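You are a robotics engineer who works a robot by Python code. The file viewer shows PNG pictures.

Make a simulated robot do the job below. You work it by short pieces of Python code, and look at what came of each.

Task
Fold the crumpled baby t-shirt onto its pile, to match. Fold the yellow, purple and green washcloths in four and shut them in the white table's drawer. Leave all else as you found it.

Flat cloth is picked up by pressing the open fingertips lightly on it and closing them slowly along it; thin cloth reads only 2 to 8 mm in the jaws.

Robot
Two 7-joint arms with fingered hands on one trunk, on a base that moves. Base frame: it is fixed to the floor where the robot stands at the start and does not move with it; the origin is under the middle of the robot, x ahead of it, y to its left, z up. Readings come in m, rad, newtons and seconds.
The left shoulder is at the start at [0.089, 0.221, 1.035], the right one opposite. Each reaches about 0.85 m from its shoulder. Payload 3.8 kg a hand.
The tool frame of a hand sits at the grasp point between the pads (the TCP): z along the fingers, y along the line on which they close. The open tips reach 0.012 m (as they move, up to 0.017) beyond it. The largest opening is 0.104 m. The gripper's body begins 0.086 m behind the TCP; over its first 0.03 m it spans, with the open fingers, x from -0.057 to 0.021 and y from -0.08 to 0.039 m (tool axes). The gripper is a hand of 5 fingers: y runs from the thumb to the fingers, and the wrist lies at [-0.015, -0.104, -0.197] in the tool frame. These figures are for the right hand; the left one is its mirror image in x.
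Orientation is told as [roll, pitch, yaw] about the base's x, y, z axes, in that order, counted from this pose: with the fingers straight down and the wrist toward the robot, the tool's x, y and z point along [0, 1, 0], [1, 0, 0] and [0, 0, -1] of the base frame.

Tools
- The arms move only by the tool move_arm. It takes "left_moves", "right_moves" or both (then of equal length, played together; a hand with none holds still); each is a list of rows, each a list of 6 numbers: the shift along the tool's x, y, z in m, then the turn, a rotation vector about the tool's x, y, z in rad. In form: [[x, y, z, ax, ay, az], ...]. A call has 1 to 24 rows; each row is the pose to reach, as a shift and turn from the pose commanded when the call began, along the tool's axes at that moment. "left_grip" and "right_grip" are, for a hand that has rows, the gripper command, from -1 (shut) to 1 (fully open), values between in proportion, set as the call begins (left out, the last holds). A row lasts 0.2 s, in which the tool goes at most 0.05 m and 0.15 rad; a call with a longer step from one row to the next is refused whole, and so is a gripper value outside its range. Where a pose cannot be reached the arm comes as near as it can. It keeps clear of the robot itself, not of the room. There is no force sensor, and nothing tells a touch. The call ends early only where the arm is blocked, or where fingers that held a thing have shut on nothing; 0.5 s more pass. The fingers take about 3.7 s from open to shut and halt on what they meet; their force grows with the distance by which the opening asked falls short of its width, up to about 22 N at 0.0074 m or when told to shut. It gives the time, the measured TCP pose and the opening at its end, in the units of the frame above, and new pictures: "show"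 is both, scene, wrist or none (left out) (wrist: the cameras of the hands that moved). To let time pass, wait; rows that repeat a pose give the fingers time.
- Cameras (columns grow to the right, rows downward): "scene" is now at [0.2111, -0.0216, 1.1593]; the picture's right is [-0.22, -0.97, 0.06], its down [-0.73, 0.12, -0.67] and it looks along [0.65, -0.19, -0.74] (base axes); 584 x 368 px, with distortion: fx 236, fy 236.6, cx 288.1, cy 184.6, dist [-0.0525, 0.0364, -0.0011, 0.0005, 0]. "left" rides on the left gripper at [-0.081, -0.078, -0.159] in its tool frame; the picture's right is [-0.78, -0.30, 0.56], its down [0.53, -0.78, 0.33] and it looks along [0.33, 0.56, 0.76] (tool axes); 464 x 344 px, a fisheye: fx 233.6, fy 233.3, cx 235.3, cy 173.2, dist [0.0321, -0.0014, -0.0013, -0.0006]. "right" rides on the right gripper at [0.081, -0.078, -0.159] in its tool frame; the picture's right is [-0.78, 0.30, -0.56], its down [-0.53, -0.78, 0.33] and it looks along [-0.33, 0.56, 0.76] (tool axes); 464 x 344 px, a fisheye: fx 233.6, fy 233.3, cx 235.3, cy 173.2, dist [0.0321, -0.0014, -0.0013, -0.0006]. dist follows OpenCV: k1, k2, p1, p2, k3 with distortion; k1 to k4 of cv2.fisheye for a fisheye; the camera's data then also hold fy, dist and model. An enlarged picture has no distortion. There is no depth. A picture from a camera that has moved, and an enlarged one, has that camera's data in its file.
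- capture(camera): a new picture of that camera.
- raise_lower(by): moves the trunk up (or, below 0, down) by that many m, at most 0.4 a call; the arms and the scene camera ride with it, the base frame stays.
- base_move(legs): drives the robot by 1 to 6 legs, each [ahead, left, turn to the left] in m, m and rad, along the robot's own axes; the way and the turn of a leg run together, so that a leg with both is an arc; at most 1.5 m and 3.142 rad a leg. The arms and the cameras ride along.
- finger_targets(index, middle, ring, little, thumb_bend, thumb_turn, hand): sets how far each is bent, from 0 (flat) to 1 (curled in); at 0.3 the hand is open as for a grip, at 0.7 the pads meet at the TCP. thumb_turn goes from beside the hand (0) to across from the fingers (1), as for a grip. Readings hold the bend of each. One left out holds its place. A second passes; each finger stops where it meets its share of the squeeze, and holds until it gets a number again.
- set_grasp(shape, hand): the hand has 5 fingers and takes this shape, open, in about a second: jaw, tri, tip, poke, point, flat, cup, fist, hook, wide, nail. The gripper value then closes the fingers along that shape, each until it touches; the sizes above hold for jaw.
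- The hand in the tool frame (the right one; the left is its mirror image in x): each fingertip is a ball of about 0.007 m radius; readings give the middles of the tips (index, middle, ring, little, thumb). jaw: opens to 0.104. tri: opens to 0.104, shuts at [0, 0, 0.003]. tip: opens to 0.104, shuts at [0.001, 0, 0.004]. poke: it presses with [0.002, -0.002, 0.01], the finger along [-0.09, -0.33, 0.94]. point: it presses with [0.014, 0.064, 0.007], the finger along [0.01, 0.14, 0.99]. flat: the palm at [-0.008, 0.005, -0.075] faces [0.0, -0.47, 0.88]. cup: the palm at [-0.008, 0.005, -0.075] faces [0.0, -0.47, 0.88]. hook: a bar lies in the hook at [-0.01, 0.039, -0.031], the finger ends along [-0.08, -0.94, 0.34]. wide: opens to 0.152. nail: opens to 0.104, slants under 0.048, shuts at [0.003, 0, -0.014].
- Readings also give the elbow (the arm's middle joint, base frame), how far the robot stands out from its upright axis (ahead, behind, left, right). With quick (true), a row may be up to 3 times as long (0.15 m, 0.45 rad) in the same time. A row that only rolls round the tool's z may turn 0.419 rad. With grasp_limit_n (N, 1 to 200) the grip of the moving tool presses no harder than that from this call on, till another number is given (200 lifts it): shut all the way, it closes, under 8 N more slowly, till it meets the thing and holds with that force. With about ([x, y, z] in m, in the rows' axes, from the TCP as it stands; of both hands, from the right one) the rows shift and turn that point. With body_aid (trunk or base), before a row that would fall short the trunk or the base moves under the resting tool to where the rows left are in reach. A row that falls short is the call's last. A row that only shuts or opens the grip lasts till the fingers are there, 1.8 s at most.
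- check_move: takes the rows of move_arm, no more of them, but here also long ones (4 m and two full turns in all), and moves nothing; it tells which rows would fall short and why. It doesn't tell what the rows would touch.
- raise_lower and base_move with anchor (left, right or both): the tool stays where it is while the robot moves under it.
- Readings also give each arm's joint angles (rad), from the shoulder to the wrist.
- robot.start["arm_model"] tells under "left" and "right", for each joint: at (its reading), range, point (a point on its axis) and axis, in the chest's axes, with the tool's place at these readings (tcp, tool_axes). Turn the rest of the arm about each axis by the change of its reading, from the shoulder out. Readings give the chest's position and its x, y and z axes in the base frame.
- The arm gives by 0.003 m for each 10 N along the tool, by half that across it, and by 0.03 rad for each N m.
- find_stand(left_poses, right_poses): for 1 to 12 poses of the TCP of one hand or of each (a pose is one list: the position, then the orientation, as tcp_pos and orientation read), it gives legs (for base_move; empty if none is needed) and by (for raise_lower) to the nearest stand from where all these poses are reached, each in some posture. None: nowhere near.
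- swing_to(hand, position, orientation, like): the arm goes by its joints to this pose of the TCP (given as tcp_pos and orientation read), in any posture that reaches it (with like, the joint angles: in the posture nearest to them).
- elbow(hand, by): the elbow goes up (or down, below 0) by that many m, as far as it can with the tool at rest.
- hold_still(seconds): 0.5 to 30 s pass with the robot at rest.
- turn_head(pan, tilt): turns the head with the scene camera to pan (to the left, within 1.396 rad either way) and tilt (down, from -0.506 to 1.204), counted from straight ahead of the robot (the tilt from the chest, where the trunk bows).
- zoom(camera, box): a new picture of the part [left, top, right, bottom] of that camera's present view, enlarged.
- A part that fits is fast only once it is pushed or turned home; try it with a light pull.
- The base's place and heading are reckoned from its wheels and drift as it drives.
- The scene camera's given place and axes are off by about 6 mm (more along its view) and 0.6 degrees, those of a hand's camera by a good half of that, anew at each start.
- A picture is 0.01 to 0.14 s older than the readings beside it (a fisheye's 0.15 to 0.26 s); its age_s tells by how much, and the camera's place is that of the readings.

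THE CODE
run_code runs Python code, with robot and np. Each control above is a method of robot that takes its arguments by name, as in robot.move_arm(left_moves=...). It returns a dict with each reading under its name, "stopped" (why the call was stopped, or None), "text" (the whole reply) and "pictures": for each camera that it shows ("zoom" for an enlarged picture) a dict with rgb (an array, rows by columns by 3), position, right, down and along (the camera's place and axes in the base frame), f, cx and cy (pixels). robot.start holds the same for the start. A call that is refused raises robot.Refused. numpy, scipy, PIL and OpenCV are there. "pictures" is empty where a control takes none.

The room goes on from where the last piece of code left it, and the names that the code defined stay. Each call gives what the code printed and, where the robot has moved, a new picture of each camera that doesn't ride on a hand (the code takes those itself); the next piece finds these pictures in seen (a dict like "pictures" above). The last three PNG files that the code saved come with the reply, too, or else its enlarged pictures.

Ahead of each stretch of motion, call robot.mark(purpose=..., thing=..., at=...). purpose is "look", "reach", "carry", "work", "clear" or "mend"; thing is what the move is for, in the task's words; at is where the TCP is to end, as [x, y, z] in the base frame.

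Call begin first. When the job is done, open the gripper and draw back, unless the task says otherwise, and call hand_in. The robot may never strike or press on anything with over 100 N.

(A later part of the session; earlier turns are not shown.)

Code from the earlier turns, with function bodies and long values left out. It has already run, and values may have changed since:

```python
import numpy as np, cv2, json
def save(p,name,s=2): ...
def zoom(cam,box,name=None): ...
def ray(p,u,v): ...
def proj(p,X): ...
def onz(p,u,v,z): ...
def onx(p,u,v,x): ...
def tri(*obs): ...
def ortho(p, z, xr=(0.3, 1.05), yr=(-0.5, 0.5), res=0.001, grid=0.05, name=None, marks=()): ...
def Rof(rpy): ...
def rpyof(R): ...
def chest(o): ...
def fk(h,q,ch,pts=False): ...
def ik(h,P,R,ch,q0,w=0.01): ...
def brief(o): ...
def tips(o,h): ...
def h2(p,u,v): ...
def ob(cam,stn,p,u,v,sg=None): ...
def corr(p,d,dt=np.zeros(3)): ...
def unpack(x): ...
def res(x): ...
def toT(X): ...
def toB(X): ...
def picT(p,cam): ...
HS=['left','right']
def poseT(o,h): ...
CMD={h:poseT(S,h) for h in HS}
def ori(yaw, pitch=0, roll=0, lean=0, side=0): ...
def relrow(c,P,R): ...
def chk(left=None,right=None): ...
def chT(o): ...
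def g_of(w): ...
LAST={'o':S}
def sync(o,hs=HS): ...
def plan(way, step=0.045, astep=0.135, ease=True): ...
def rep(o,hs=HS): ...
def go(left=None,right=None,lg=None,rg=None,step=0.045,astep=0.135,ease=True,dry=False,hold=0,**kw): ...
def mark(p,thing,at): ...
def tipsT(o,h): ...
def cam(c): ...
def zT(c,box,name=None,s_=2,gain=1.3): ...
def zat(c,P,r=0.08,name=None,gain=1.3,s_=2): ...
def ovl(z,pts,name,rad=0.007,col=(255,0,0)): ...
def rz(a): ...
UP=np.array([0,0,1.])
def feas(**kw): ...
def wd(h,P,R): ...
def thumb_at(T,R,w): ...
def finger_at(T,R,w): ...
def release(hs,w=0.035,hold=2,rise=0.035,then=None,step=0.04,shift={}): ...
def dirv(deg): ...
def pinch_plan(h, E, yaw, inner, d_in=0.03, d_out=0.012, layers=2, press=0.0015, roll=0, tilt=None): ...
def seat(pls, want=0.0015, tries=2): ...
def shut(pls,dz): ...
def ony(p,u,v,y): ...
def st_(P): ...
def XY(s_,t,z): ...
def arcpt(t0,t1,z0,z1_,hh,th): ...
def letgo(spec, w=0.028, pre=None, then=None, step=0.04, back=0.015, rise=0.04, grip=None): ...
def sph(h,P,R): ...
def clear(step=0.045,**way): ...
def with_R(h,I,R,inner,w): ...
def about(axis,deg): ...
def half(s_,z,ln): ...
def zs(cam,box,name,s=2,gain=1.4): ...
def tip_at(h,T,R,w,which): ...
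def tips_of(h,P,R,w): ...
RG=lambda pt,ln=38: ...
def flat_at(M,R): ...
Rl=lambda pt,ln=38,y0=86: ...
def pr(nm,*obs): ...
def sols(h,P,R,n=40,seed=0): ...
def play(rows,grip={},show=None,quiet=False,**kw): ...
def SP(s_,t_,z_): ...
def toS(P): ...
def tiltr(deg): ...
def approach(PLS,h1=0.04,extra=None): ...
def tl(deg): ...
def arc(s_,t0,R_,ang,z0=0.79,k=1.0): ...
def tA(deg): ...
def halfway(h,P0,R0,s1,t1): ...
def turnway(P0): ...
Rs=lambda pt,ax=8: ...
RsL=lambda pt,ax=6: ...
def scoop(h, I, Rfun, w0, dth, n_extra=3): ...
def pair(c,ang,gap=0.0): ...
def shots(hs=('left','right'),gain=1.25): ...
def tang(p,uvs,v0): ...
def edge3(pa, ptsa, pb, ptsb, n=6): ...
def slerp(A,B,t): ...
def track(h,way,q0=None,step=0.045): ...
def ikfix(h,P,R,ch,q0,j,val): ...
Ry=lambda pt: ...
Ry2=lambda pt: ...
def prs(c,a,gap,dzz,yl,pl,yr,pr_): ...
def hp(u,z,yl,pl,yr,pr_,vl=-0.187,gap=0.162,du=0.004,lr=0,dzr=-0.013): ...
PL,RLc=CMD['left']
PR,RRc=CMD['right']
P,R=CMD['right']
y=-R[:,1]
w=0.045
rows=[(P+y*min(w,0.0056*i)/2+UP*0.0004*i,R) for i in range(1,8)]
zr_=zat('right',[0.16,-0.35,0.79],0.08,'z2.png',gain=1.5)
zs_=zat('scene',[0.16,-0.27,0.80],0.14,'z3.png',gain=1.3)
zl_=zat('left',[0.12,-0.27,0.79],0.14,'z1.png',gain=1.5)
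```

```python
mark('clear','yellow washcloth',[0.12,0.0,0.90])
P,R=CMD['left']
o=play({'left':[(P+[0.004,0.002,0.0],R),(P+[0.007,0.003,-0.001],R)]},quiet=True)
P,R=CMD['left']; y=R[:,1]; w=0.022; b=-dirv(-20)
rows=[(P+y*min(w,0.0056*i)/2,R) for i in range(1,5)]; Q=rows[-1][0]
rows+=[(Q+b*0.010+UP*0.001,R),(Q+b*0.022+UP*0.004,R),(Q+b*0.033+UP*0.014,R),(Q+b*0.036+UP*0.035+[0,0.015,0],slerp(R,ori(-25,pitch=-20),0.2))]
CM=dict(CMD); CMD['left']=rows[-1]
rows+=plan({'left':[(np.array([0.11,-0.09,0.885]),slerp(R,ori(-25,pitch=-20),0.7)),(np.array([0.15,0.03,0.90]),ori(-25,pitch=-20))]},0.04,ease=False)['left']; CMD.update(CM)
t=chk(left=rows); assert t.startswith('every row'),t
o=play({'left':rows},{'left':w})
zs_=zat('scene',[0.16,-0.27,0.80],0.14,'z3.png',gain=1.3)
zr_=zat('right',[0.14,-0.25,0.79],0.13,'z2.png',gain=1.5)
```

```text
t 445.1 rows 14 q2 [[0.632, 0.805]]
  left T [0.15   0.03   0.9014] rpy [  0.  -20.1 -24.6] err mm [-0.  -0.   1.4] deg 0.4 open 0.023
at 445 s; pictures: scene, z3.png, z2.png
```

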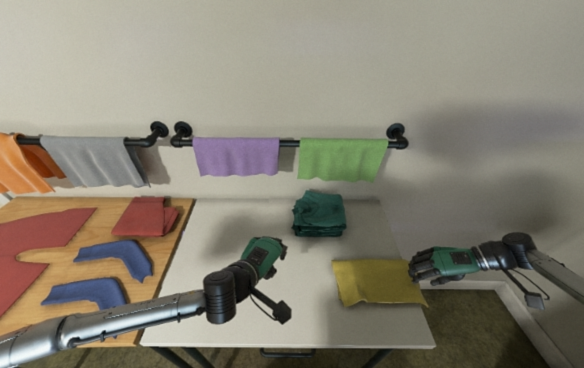

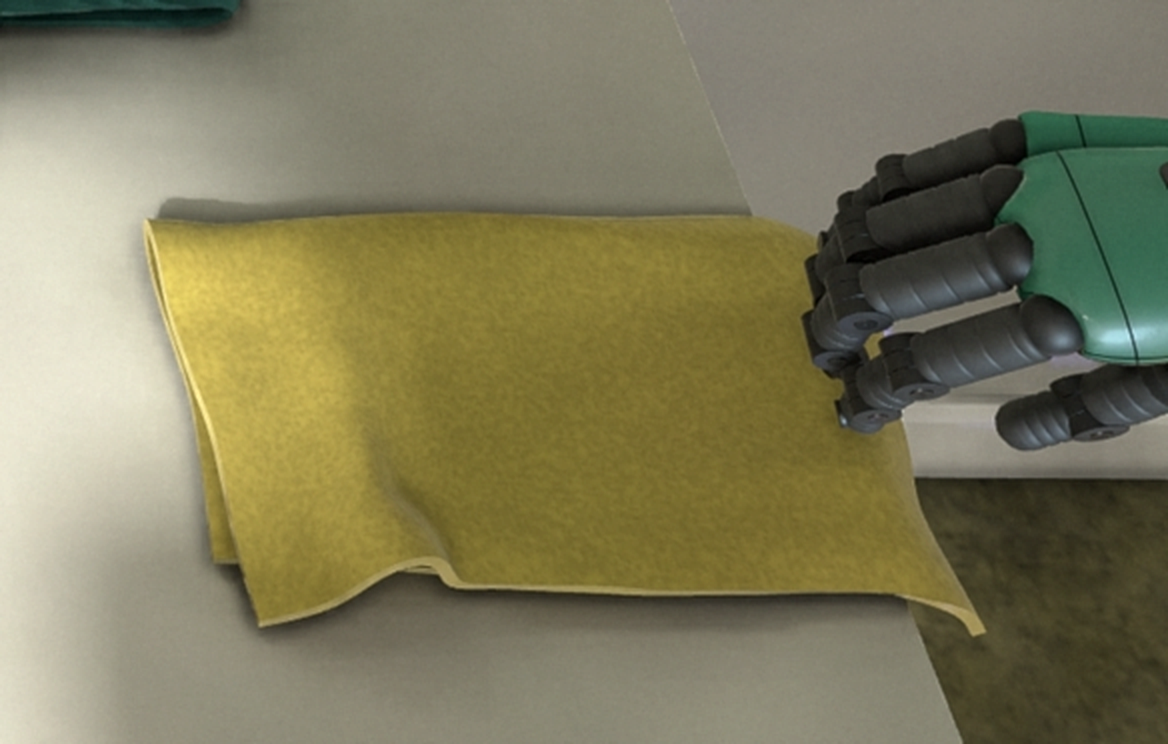

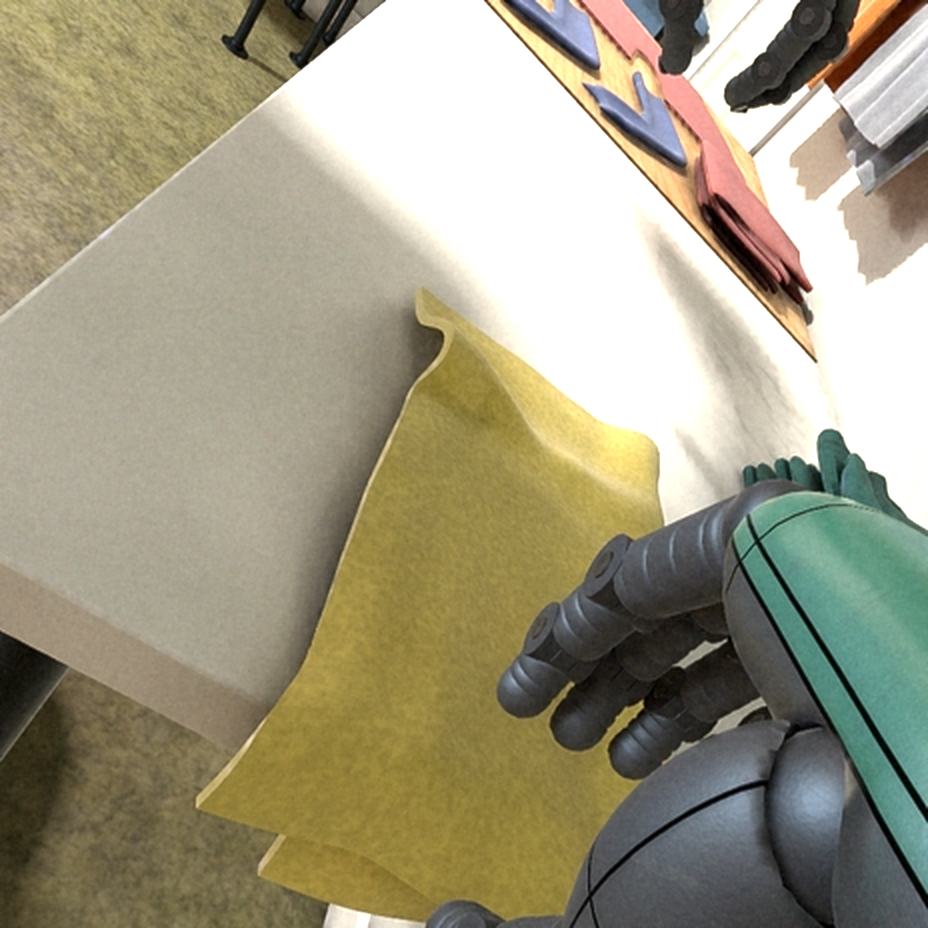

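```python
pr('top L corner',(zs_,260,626),(zr_,419,289))
pr('top R corner',(zs_,980,633),(zr_,197,806))
edge3(zs_,[(330,600),(370,580),(400,566),(430,558),(447,570),(460,585)],zr_,[(419,289),(417,315),(432,325),(447,330),(446,350),(432,372),(415,390),(400,420)])
print('low L',onz(zs_,214,562,0.787).round(3),'low edge under arch',onz(zs_,420,573,0.785).round(3),'low R',[ony(zr_,260,876,v).round(3) for v in (-0.385,)])
print('table edge',onz(zs_,915,620,0.783).round(3),onz(zs_,745,200,0.783).round(3),onz(zr_,250,680,0.783).round(3))
```

```text
top L corner [ 0.088 -0.148  0.789] [2.3 2.3]
top R corner [ 0.094 -0.383  0.77 ] [2.1 2.1]
   [ 0.091 -0.17   0.793] [0. 0.]
   [ 0.096 -0.183  0.798] [0. 0.]
   [ 0.098 -0.192  0.803] [0. 0.]
   [ 0.098 -0.2    0.808] [0. 0.]
   [ 0.095 -0.204  0.808] [0. 0.]
   [ 0.09  -0.207  0.809] [0. 0.]
low L [ 0.105 -0.137  0.787] low edge under arch [ 0.103 -0.203  0.785] low R [array([ 0.119, -0.385,  0.759])]
table edge [ 0.09  -0.357  0.783] [ 0.237 -0.356  0.783] [ 0.092 -0.356  0.783]
at 445 s; pictures: none, as the robot has not moved
```

```python
RaL=ori(-15,pitch=-36); wl=0.03; RaR=ori(40,pitch=-48); wr=0.068
TL=lambda p_,w_=wl:(tip_at('left',p_,RaL,w_,'thumb'),RaL); TR=lambda p_,w_=wr:(tip_at('right',p_,RaR,w_,'thumb'),RaR)
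WL=[(np.array([0.11,-0.10,0.875]),slerp(CMD['left'][1],RaL,0.5)),TL((0.066,-0.185,0.818)),TL((0.078,-0.194,0.798))]
WR=[(np.array([0.135,-0.40,0.835]),slerp(CMD['right'][1],RaR,0.5)),TR((0.083,-0.415,0.765)),TR((0.088,-0.398,0.749))]
L2=[TL((0.090,-0.196,0.7955)),TL((0.101,-0.197,0.7955)),TL((0.111,-0.198,0.7965))]
R2=[TR((0.096,-0.387,0.748)),TR((0.103,-0.378,0.749)),TR((0.105,-0.376,0.76))]
print([wd('left',*w_) for w_ in WL+L2],[wd('right',*w_) for w_ in WR+R2])
ok=feas(left=WL+L2,right=WR+R2); clear(left=WL+L2,right=WR+R2); print(ok,track('left',WL+L2)[-1].round(2),track('right',WR+R2)[-1].round(2))
for P,R in plan({'right':WR+R2},0.02)['right'][::2]: print(tips_of('right',P,R,wr).round(3).tolist())
```

```text
[0.435, 0.527, 0.551, 0.557, 0.561, 0.564] [0.585, 0.593, 0.598, 0.596, 0.593, 0.584]
hands 0.124 9 [5, 5] rail/cloths (0.206, 0, 1) table (-0.024, 8, 15) rows 10
True [ 0.45 -0.12 -1.57  1.07 -0.95 -1.07  1.81  0.    0.  ] [-0.09  0.67 -0.17  0.9   2.72 -1.15 -2.31  0.    0.  ]
[[0.145, -0.337, 0.829], [0.162, -0.339, 0.83], [0.143, -0.417, 0.805]]
[[0.147, -0.356, 0.847], [0.163, -0.362, 0.849], [0.131, -0.43, 0.812]]
[[0.143, -0.365, 0.853], [0.157, -0.374, 0.854], [0.116, -0.429, 0.807]]
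[[0.126, -0.371, 0.838], [0.139, -0.382, 0.839], [0.09, -0.421, 0.782]]
[[0.125, -0.365, 0.814], [0.135, -0.378, 0.814], [0.085, -0.406, 0.753]]
[[0.143, -0.336, 0.812], [0.154, -0.349, 0.812], [0.104, -0.377, 0.751]]
at 445 s; pictures: scene
```

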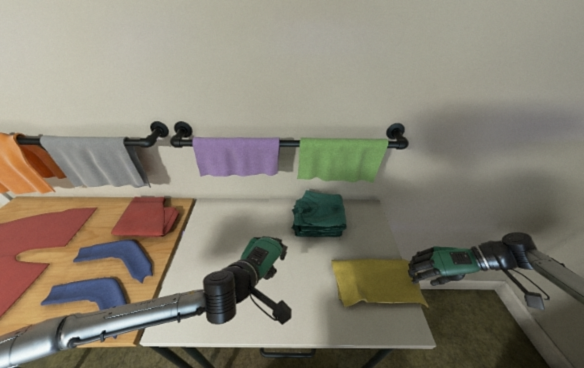

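```python
mark('mend','yellow washcloth',R2[-1][0])
o=go(left=WL,right=WR,lg=wl,rg=wr,step=0.03)
o=play({'left':L2,'right':R2})
print(tipsT(o,'left')[[0,4]].round(3),tipsT(o,'right')[[0,4]].round(3))
zl_=zat('left',[0.105,-0.2,0.80],0.05,'z1.png',gain=1.5)
zr_=zat('right',[0.11,-0.375,0.775],0.055,'z2.png',gain=1.5)
zs_=zat('scene',[0.15,-0.27,0.80],0.14,'z3.png',gain=1.3)
```

```text
t 447.8 rows 11 q2 [[0.386, -0.079], [-0.052, 0.562]]
  left T [ 0.0949 -0.1992  0.8143] rpy [  0.2 -35.8 -14.9] err mm [ 1.1 -0.9  0.6] deg 0.3 open 0.0295
  right T [ 0.1078 -0.3829  0.7825] rpy [ -0.3 -48.   40.5] err mm [ 0.2 -1.3  0.7] deg 0.4 open 0.0671
t 448.9 rows 3 q2 [[0.429, -0.119], [-0.098, 0.541]]
  left T [ 0.1275 -0.2029  0.8127] rpy [  0.3 -35.8 -15. ] err mm [ 0.6 -0.6  0.5] deg 0.3 open 0.0295
  right T [ 0.1243 -0.3609  0.794 ] rpy [ -0.3 -47.9  40.5] err mm [-0.2 -1.4  1.2] deg 0.4 open 0.0671
[[ 0.146 -0.214  0.822]
 [ 0.112 -0.199  0.797]] [[ 0.144 -0.337  0.822]
 [ 0.105 -0.378  0.761]]
at 449 s; pictures: scene, z1.png, z2.png, z3.png
```

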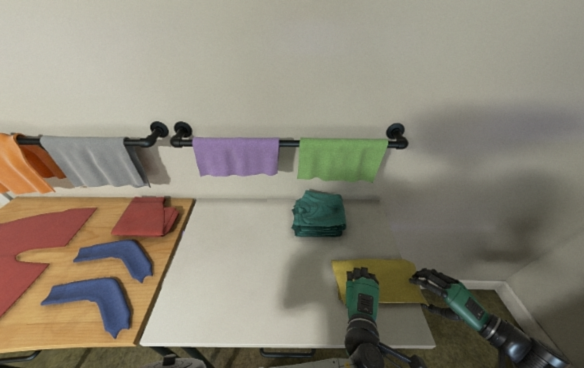

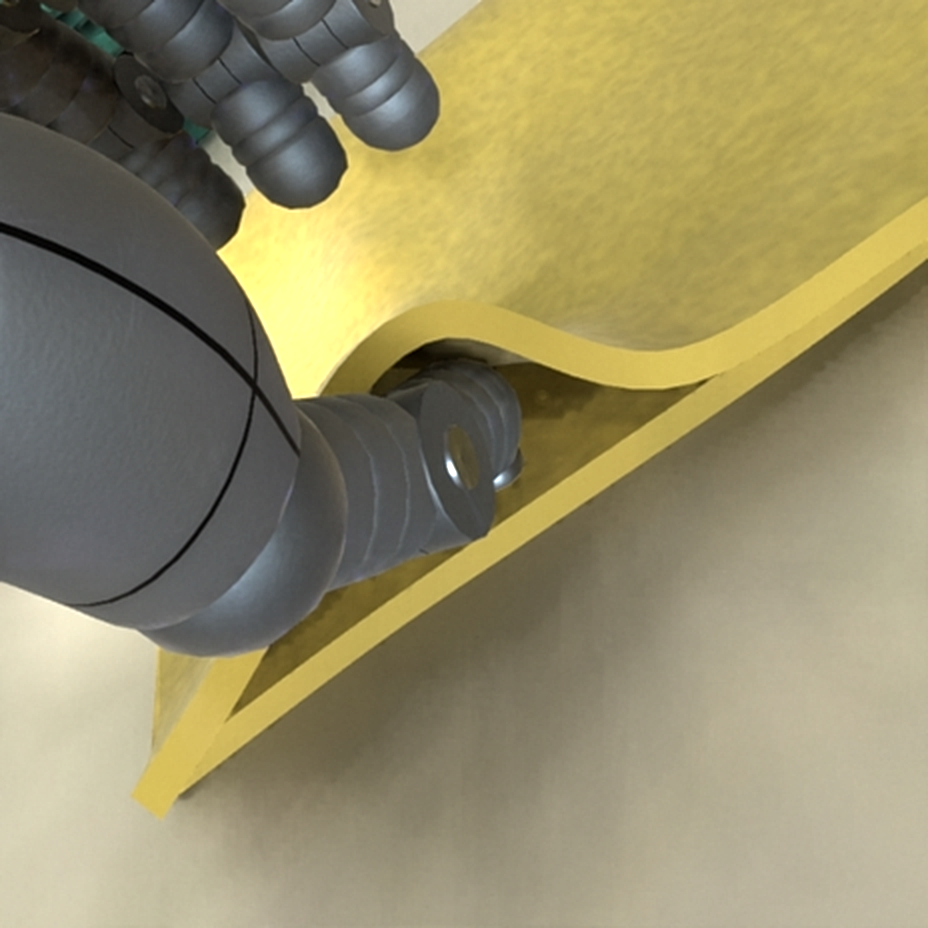

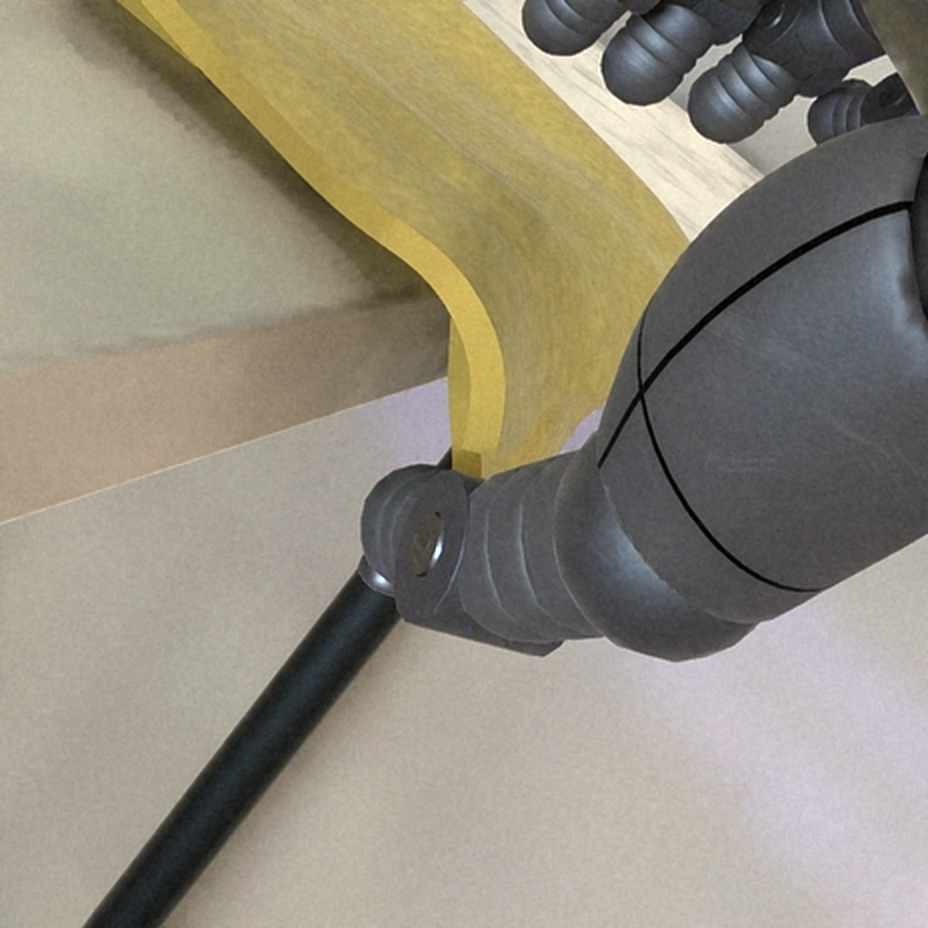

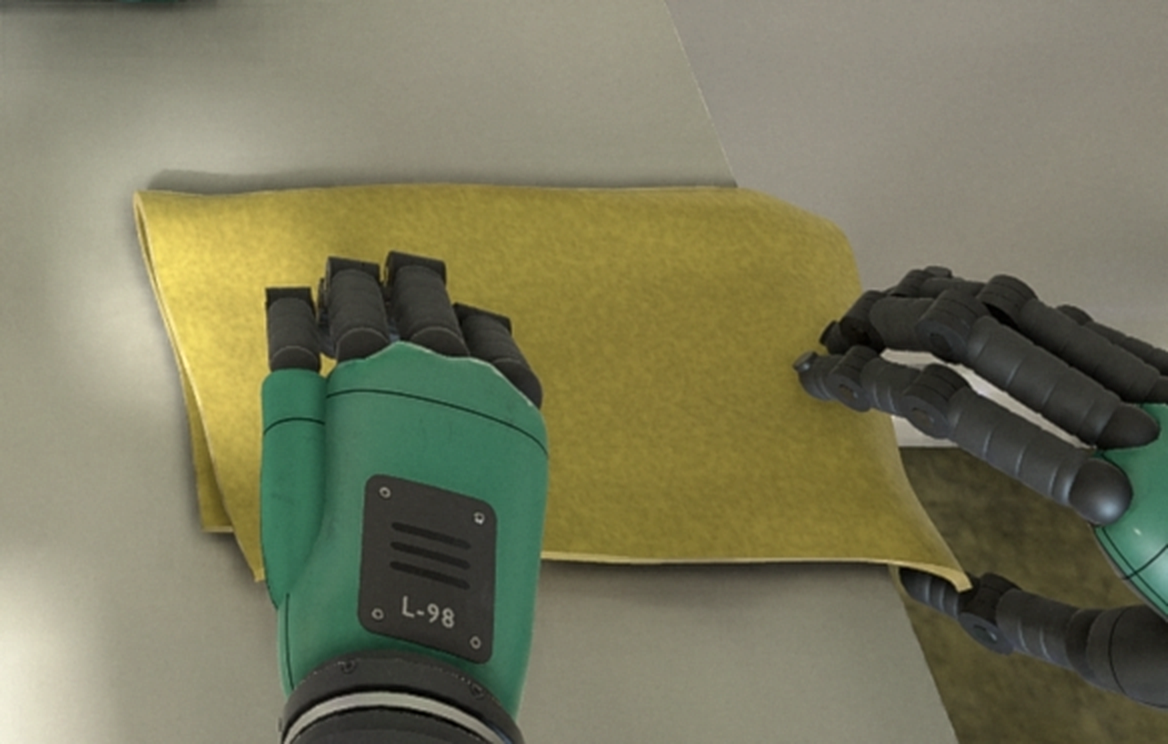

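```python
n=13
rr=[TR((0.106+0.003*min(1,i/6),-0.376,0.76+0.034*min(1,i/6)),max(0.003,wr-0.0056*i)) for i in range(1,n+1)]
rl=[TL((0.111+0.008*min(1,i/3),-0.198,0.7965+0.004*min(1,max(0,(i-3)/6))),max(0.003,wl-0.0056*i)) for i in range(1,n+1)]
o=play({'left':rl,'right':rr},{'left':0.0,'right':0.0})
for h in HS: print(h,np.array(o[h+'_fingertips'])[[0,1,4]].ravel())
zl_=zat('left',[0.115,-0.19,0.80],0.07,'z1.png',gain=1.5)
zr_=zat('right',[0.115,-0.365,0.79],0.065,'z2.png',gain=1.5)
zs_=zat('scene',[0.15,-0.27,0.80],0.14,'z3.png',gain=1.3)
```

```text
t 452.0 rows 13 q2 [[0.422, -0.115], [-0.15, 0.562]]
  left T [ 0.1253 -0.2004  0.8079] rpy [  0.2 -35.8 -14.9] err mm [ 0.9 -1.  -0.3] deg 0.3 open 0.0
  right T [ 0.1122 -0.3748  0.804 ] rpy [ -0.3 -48.   40.5] err mm [ 0.3 -1.2  1.3] deg 0.4 open 0.0
left [-0.0059  0.0073  0.0048  0.0143  0.0031  0.0059  0.0022 -0.0074  0.0035]
right [ 0.0069  0.0044  0.0049 -0.0102  0.0042  0.0042  0.     -0.0094  0.0038]
at 452 s; pictures: scene, z1.png, z2.png, z3.png
```

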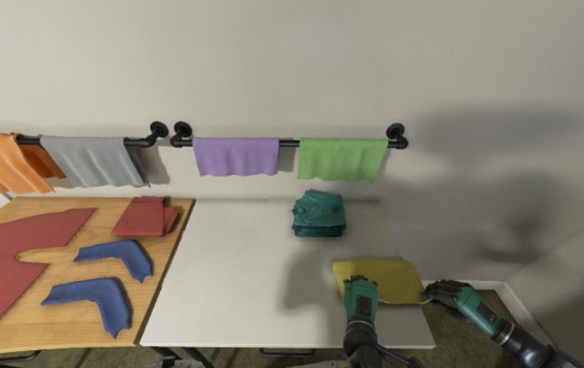

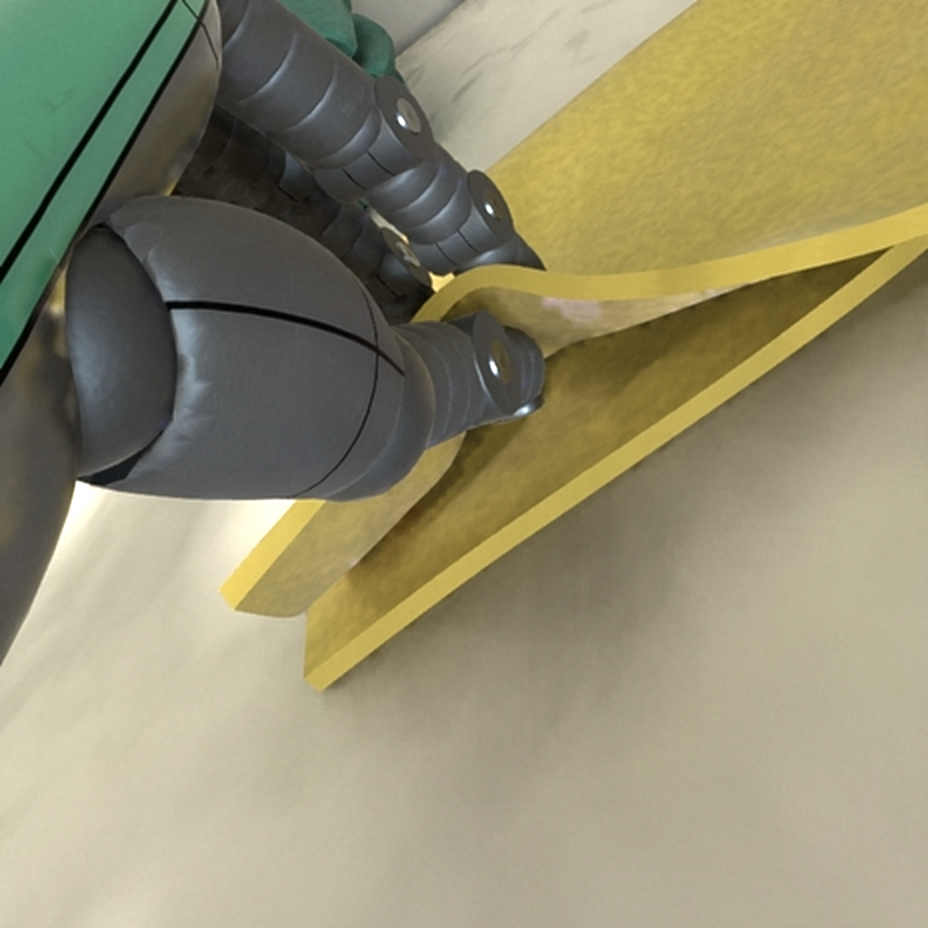

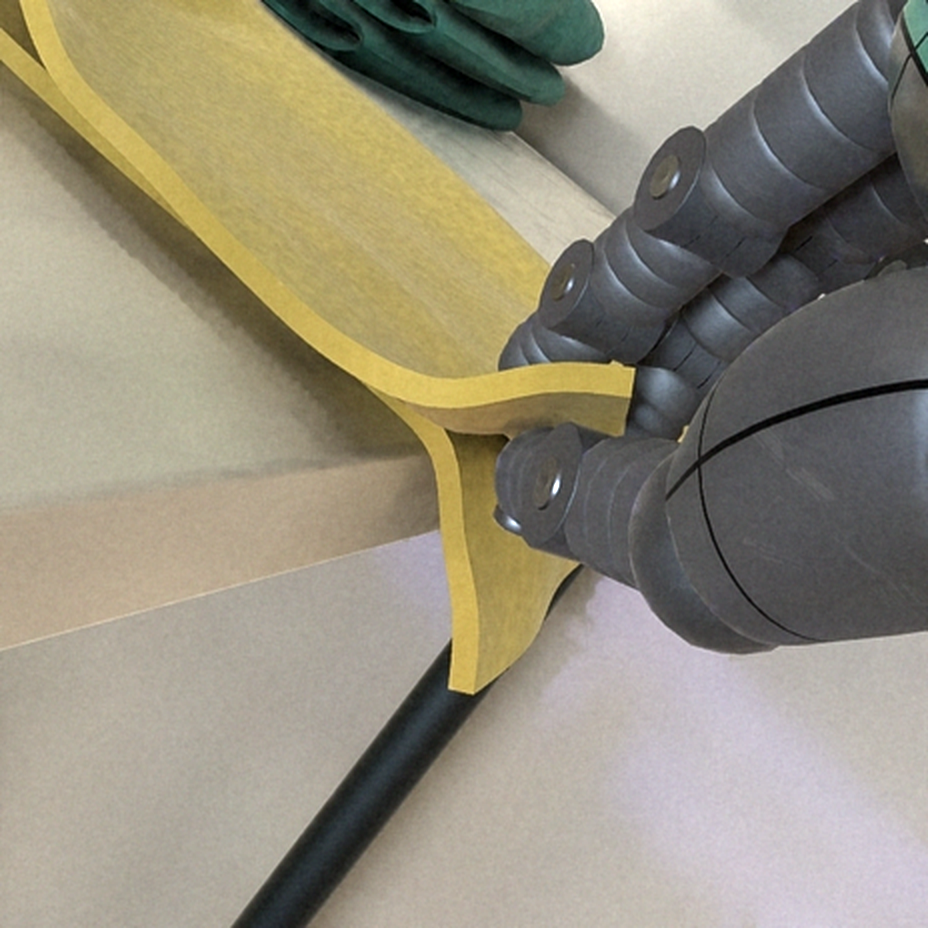

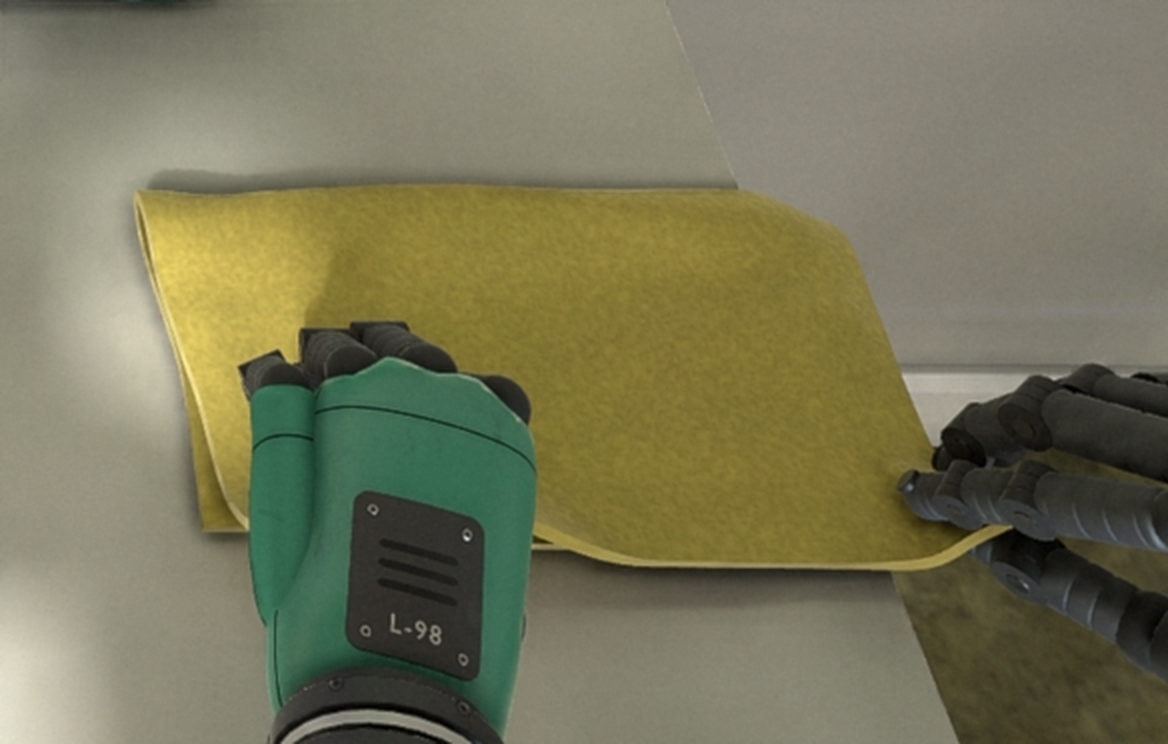

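```python
PL,RLc=CMD['left']; PR,RRc=CMD['right']
dl=np.array([0.015,0.002,0]); dr=np.array([0.022,0.0,0])
seq=[(0.05,0.012),(0.35,0.024),(0.8,0.024),(1.05,0.012),(1.0,0.0)]
mark('mend','yellow washcloth',PR+dr)
o=play({'left':[(PL+dl*a+UP*z,RLc) for a,z in seq],'right':[(PR+dr*a+UP*z,RRc) for a,z in seq]})
zl_=zat('left',[0.115,-0.21,0.80],0.08,'z1.png',gain=1.5)
zr_=zat('right',[0.115,-0.345,0.79],0.075,'z2.png',gain=1.5)
zs_=zat('scene',[0.15,-0.27,0.80],0.14,'z3.png',gain=1.3)
```

```text
t 453.6 rows 5 q2 [[0.452, -0.115], [-0.063, 0.569]]
  left T [ 0.1401 -0.1973  0.8091] rpy [  0.2 -35.8 -14.9] err mm [0.7 0.1 0.9] deg 0.3 open 0.0
  right T [ 0.134  -0.3747  0.8043] rpy [ -0.3 -48.1  40.6] err mm [ 0.1 -1.1  1.6] deg 0.4 open 0.0
at 454 s; pictures: scene, z1.png, z2.png, z3.png
```

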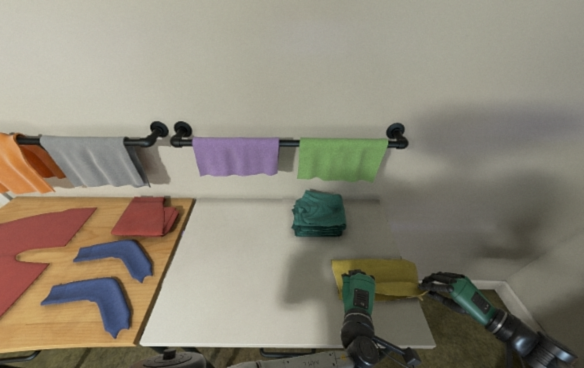

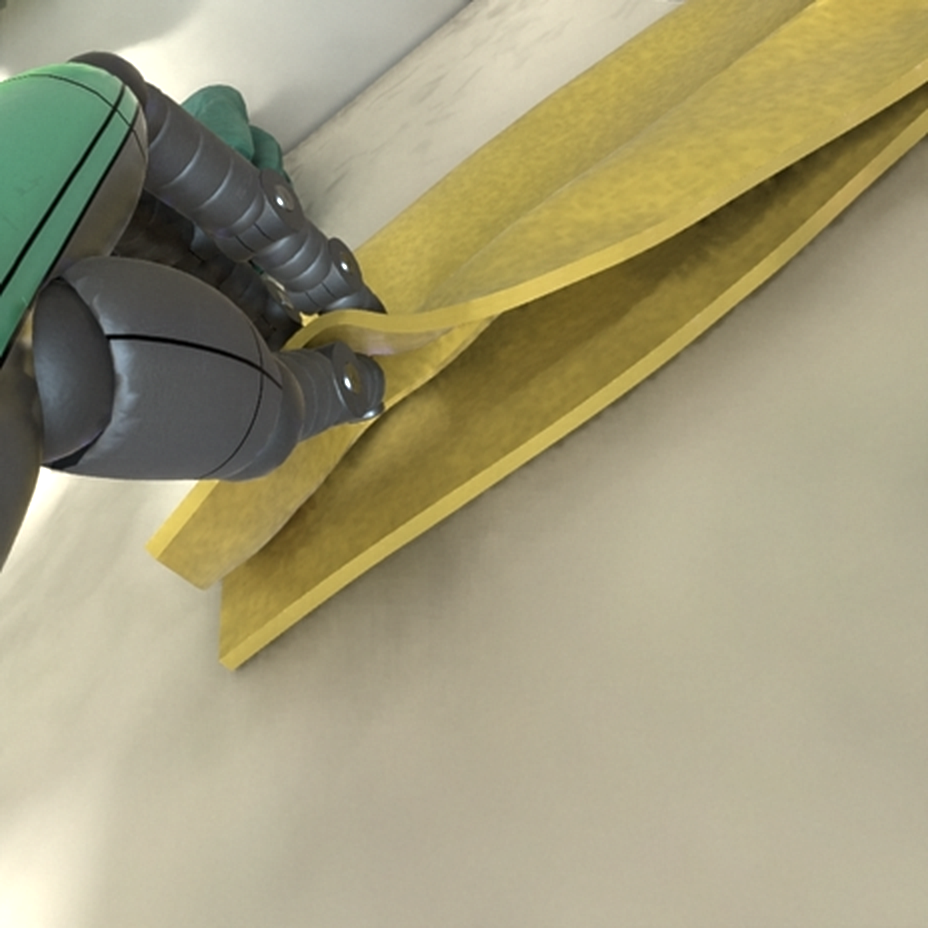

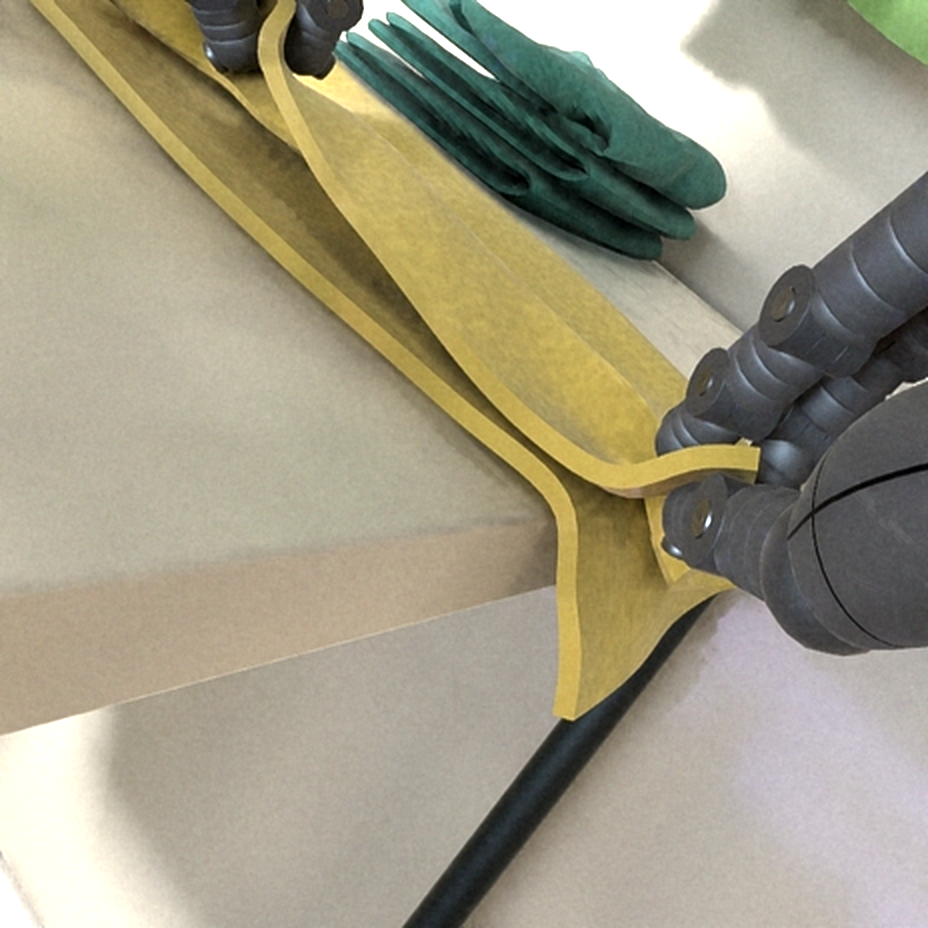

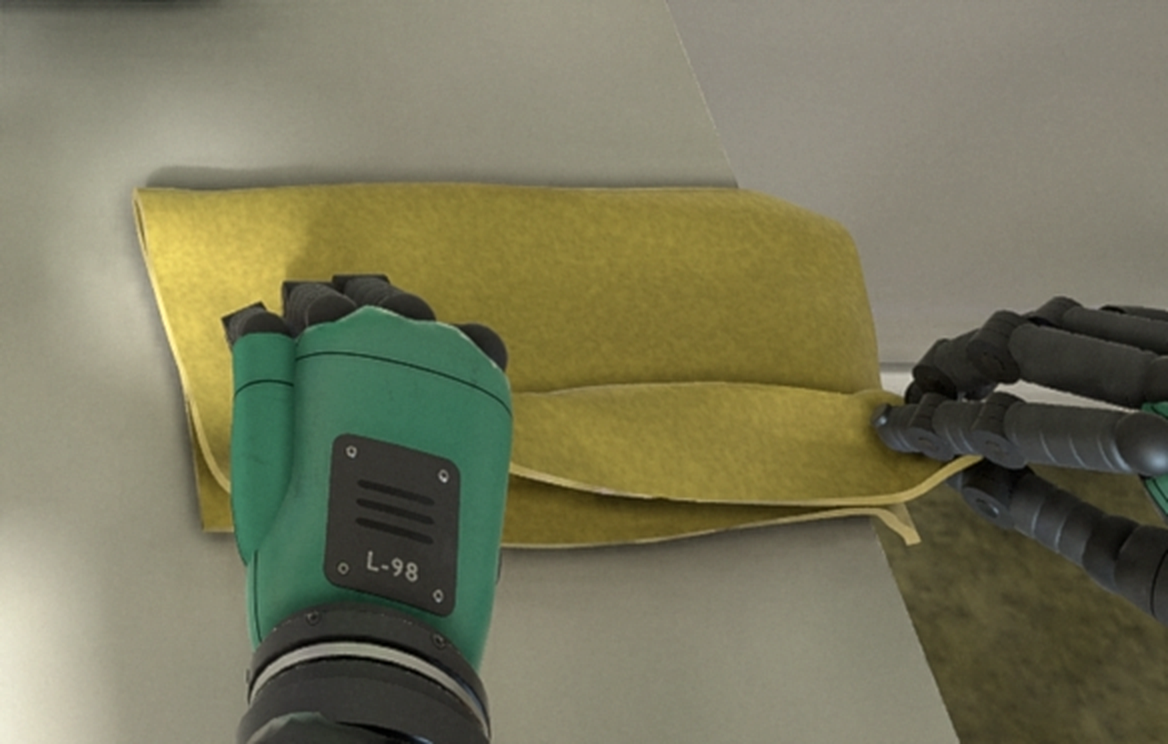

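```python
import inspect
shots()
ps=zat('scene',[0.17,-0.26,0.79],0.16,'z1.png',1.2)
o=LAST['o']; rep(o); print(wl,wr); print(tipsT(o,'left').round(3)); print(tipsT(o,'right').round(3)); brief(o)
```

```text
left T [ 0.1401 -0.1973  0.8091] rpy [  0.2 -35.8 -14.9] err mm [0.7 0.1 0.9] deg 0.3 open 0.0
  right T [ 0.134  -0.3747  0.8043] rpy [ -0.3 -48.1  40.6] err mm [ 0.1 -1.1  1.6] deg 0.4 open 0.0
0.03 0.068
[[ 0.147 -0.205  0.809]
 [ 0.149 -0.185  0.806]
 [ 0.148 -0.17   0.808]
 [ 0.145 -0.155  0.82 ]
 [ 0.137 -0.194  0.802]]
[[ 0.136 -0.363  0.805]
 [ 0.144 -0.379  0.804]
 [ 0.151 -0.395  0.804]
 [ 0.155 -0.413  0.813]
 [ 0.132 -0.376  0.796]]
t 453.6 stopped None
  left [0.6738, -0.1893, 0.8091] [0.003, -0.625, 0.002] open 0.0 q [0.452, -0.115, -1.532, 1.045, -0.963, -1.04, 1.81]
  right [0.7139, -0.3622, 0.8043] [-0.005, -0.839, 0.97] open 0.0 q [-0.063, 0.569, 0.094, 0.876, 2.414, -1.23, -2.175]
  base [0.2353, -0.1055, 0.261] chest [0.2105, -0.1103, 1.3073] [0.9662, 0.2573, -0.0179] trunk [-0.377, 0.079]
at 454 s; pictures: left.png, right.png, z1.png
```

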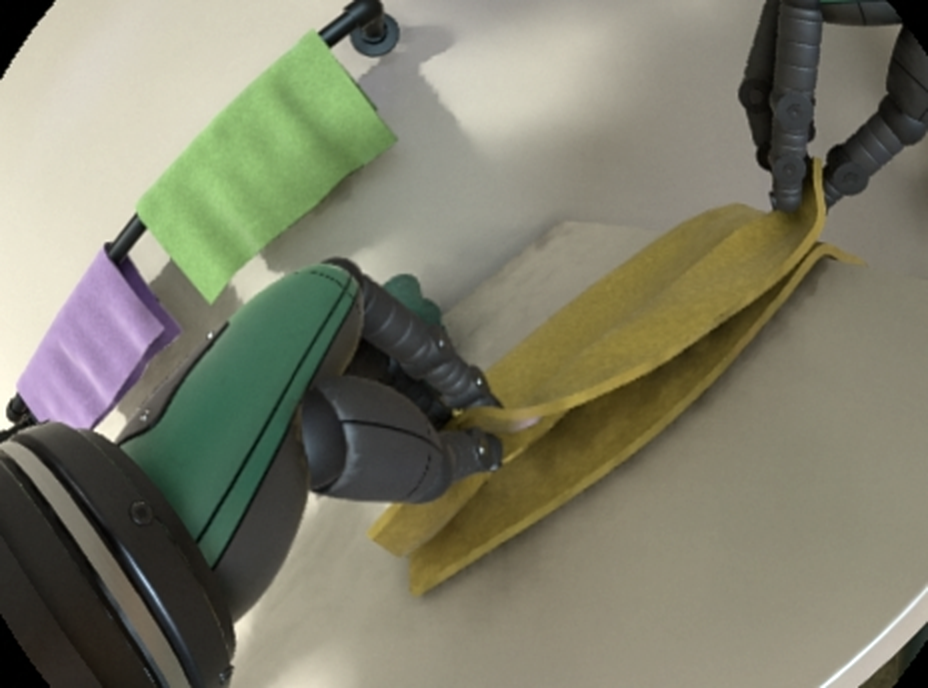

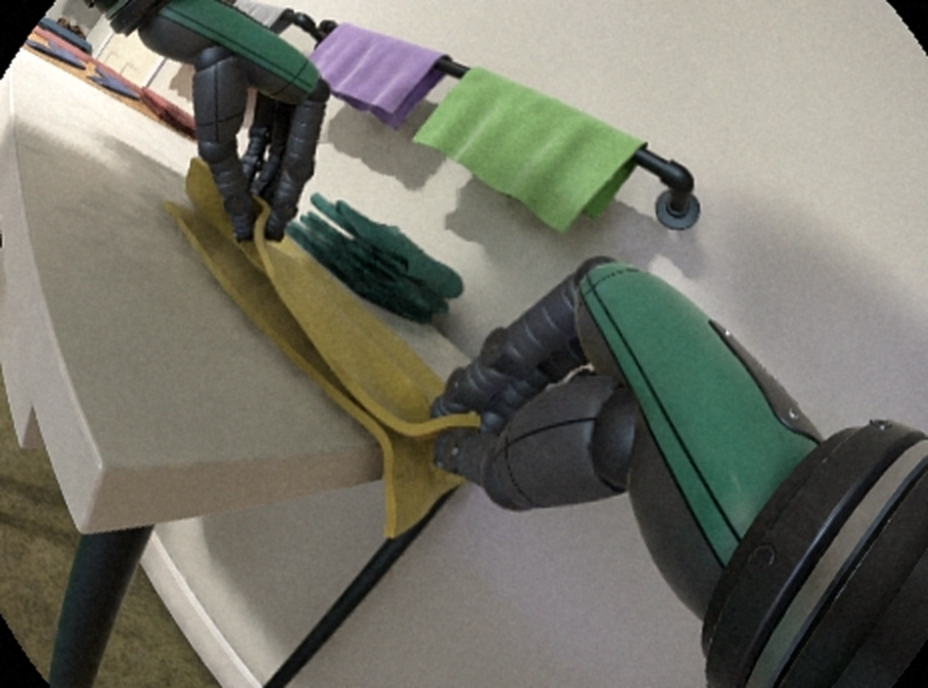

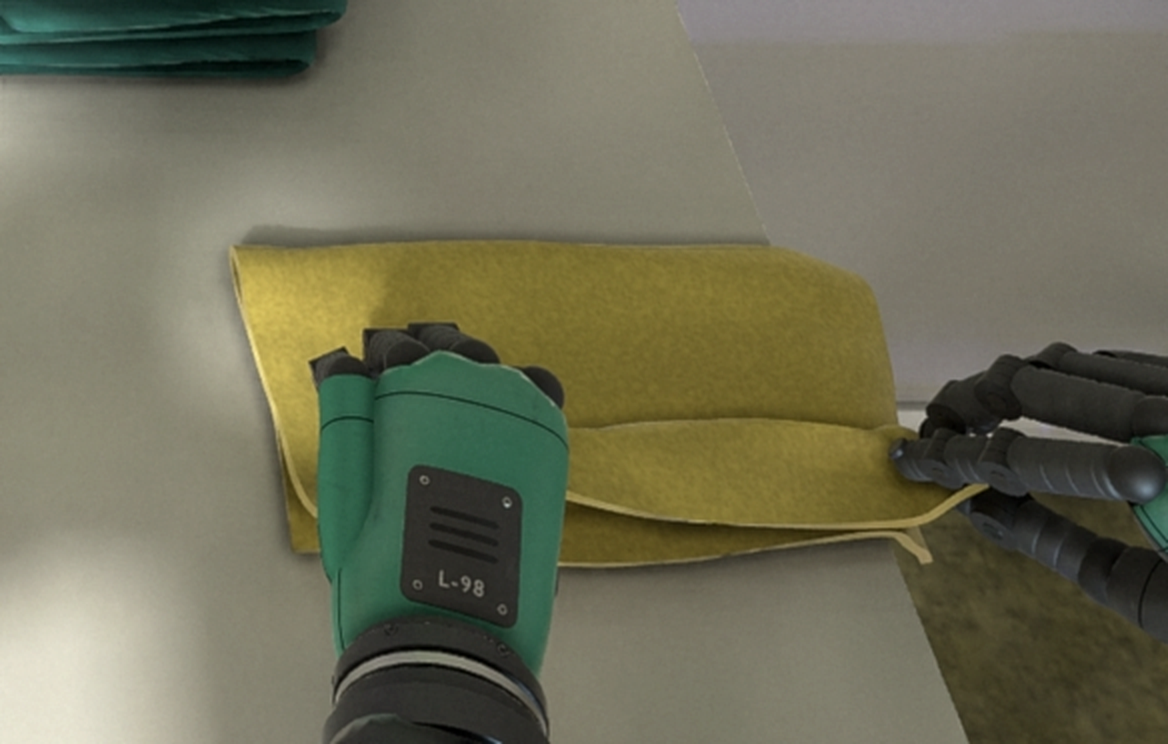

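```python
ps=cam('scene')
pz=zat('scene',[0.17,-0.26,0.79],0.16,'tmp.png',1.2)
for q in [(235,247),(520,241),(780,247),(295,553),(600,566),(895,535)]:
    print(q,onz(pz,q[0],q[1],0.795 if q[1]<300 else 0.785).round(3))
def arcP(h,ang,F=0.235):
    r={'left':0.088,'right':0.096}[h]; v={'left':-0.197,'right':-0.375}[h]
    return np.array([F-r*np.cos(np.radians(ang)),v,0.79+r*np.sin(np.radians(ang))])
L=[(arcP('left',a),RaL) for a in (35,60)]; Rr=[(arcP('right',a),RaR) for a in (35,60)]
print(L[-1][0],Rr[-1][0]); print(feas(left=L,right=Rr))
mark('work','yellow washcloth',arcP('left',38))
o=go(left=L+[(arcP('left',38),RaL)],right=Rr+[(arcP('right',38),RaR)],step=0.022)
shots(); pz=zat('scene',[0.17,-0.26,0.79],0.16,'z1.png',1.2)
```

```text
(235, 247) [ 0.221 -0.131  0.795]
(520, 241) [ 0.225 -0.248  0.795]
(780, 247) [ 0.223 -0.353  0.795]
(295, 553) [ 0.105 -0.138  0.785]
(600, 566) [ 0.101 -0.248  0.785]
(895, 535) [ 0.113 -0.359  0.785]
[ 0.191  -0.197   0.8662] [ 0.187  -0.375   0.8731]
True
t 455.8 rows 7 q2 [[0.545, -0.08], [-0.115, 0.627]]
  left T [ 0.1661 -0.1975  0.8442] rpy [  0.2 -35.8 -14.9] err mm [ 0.5 -0.5  0. ] deg 0.3 open 0.0
  right T [ 0.1591 -0.3764  0.8508] rpy [ -0.3 -48.   40.5] err mm [-0.2 -1.4  1.7] deg 0.4 open 0.0
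at 456 s; pictures: scene, left.png, right.png, z1.png
```

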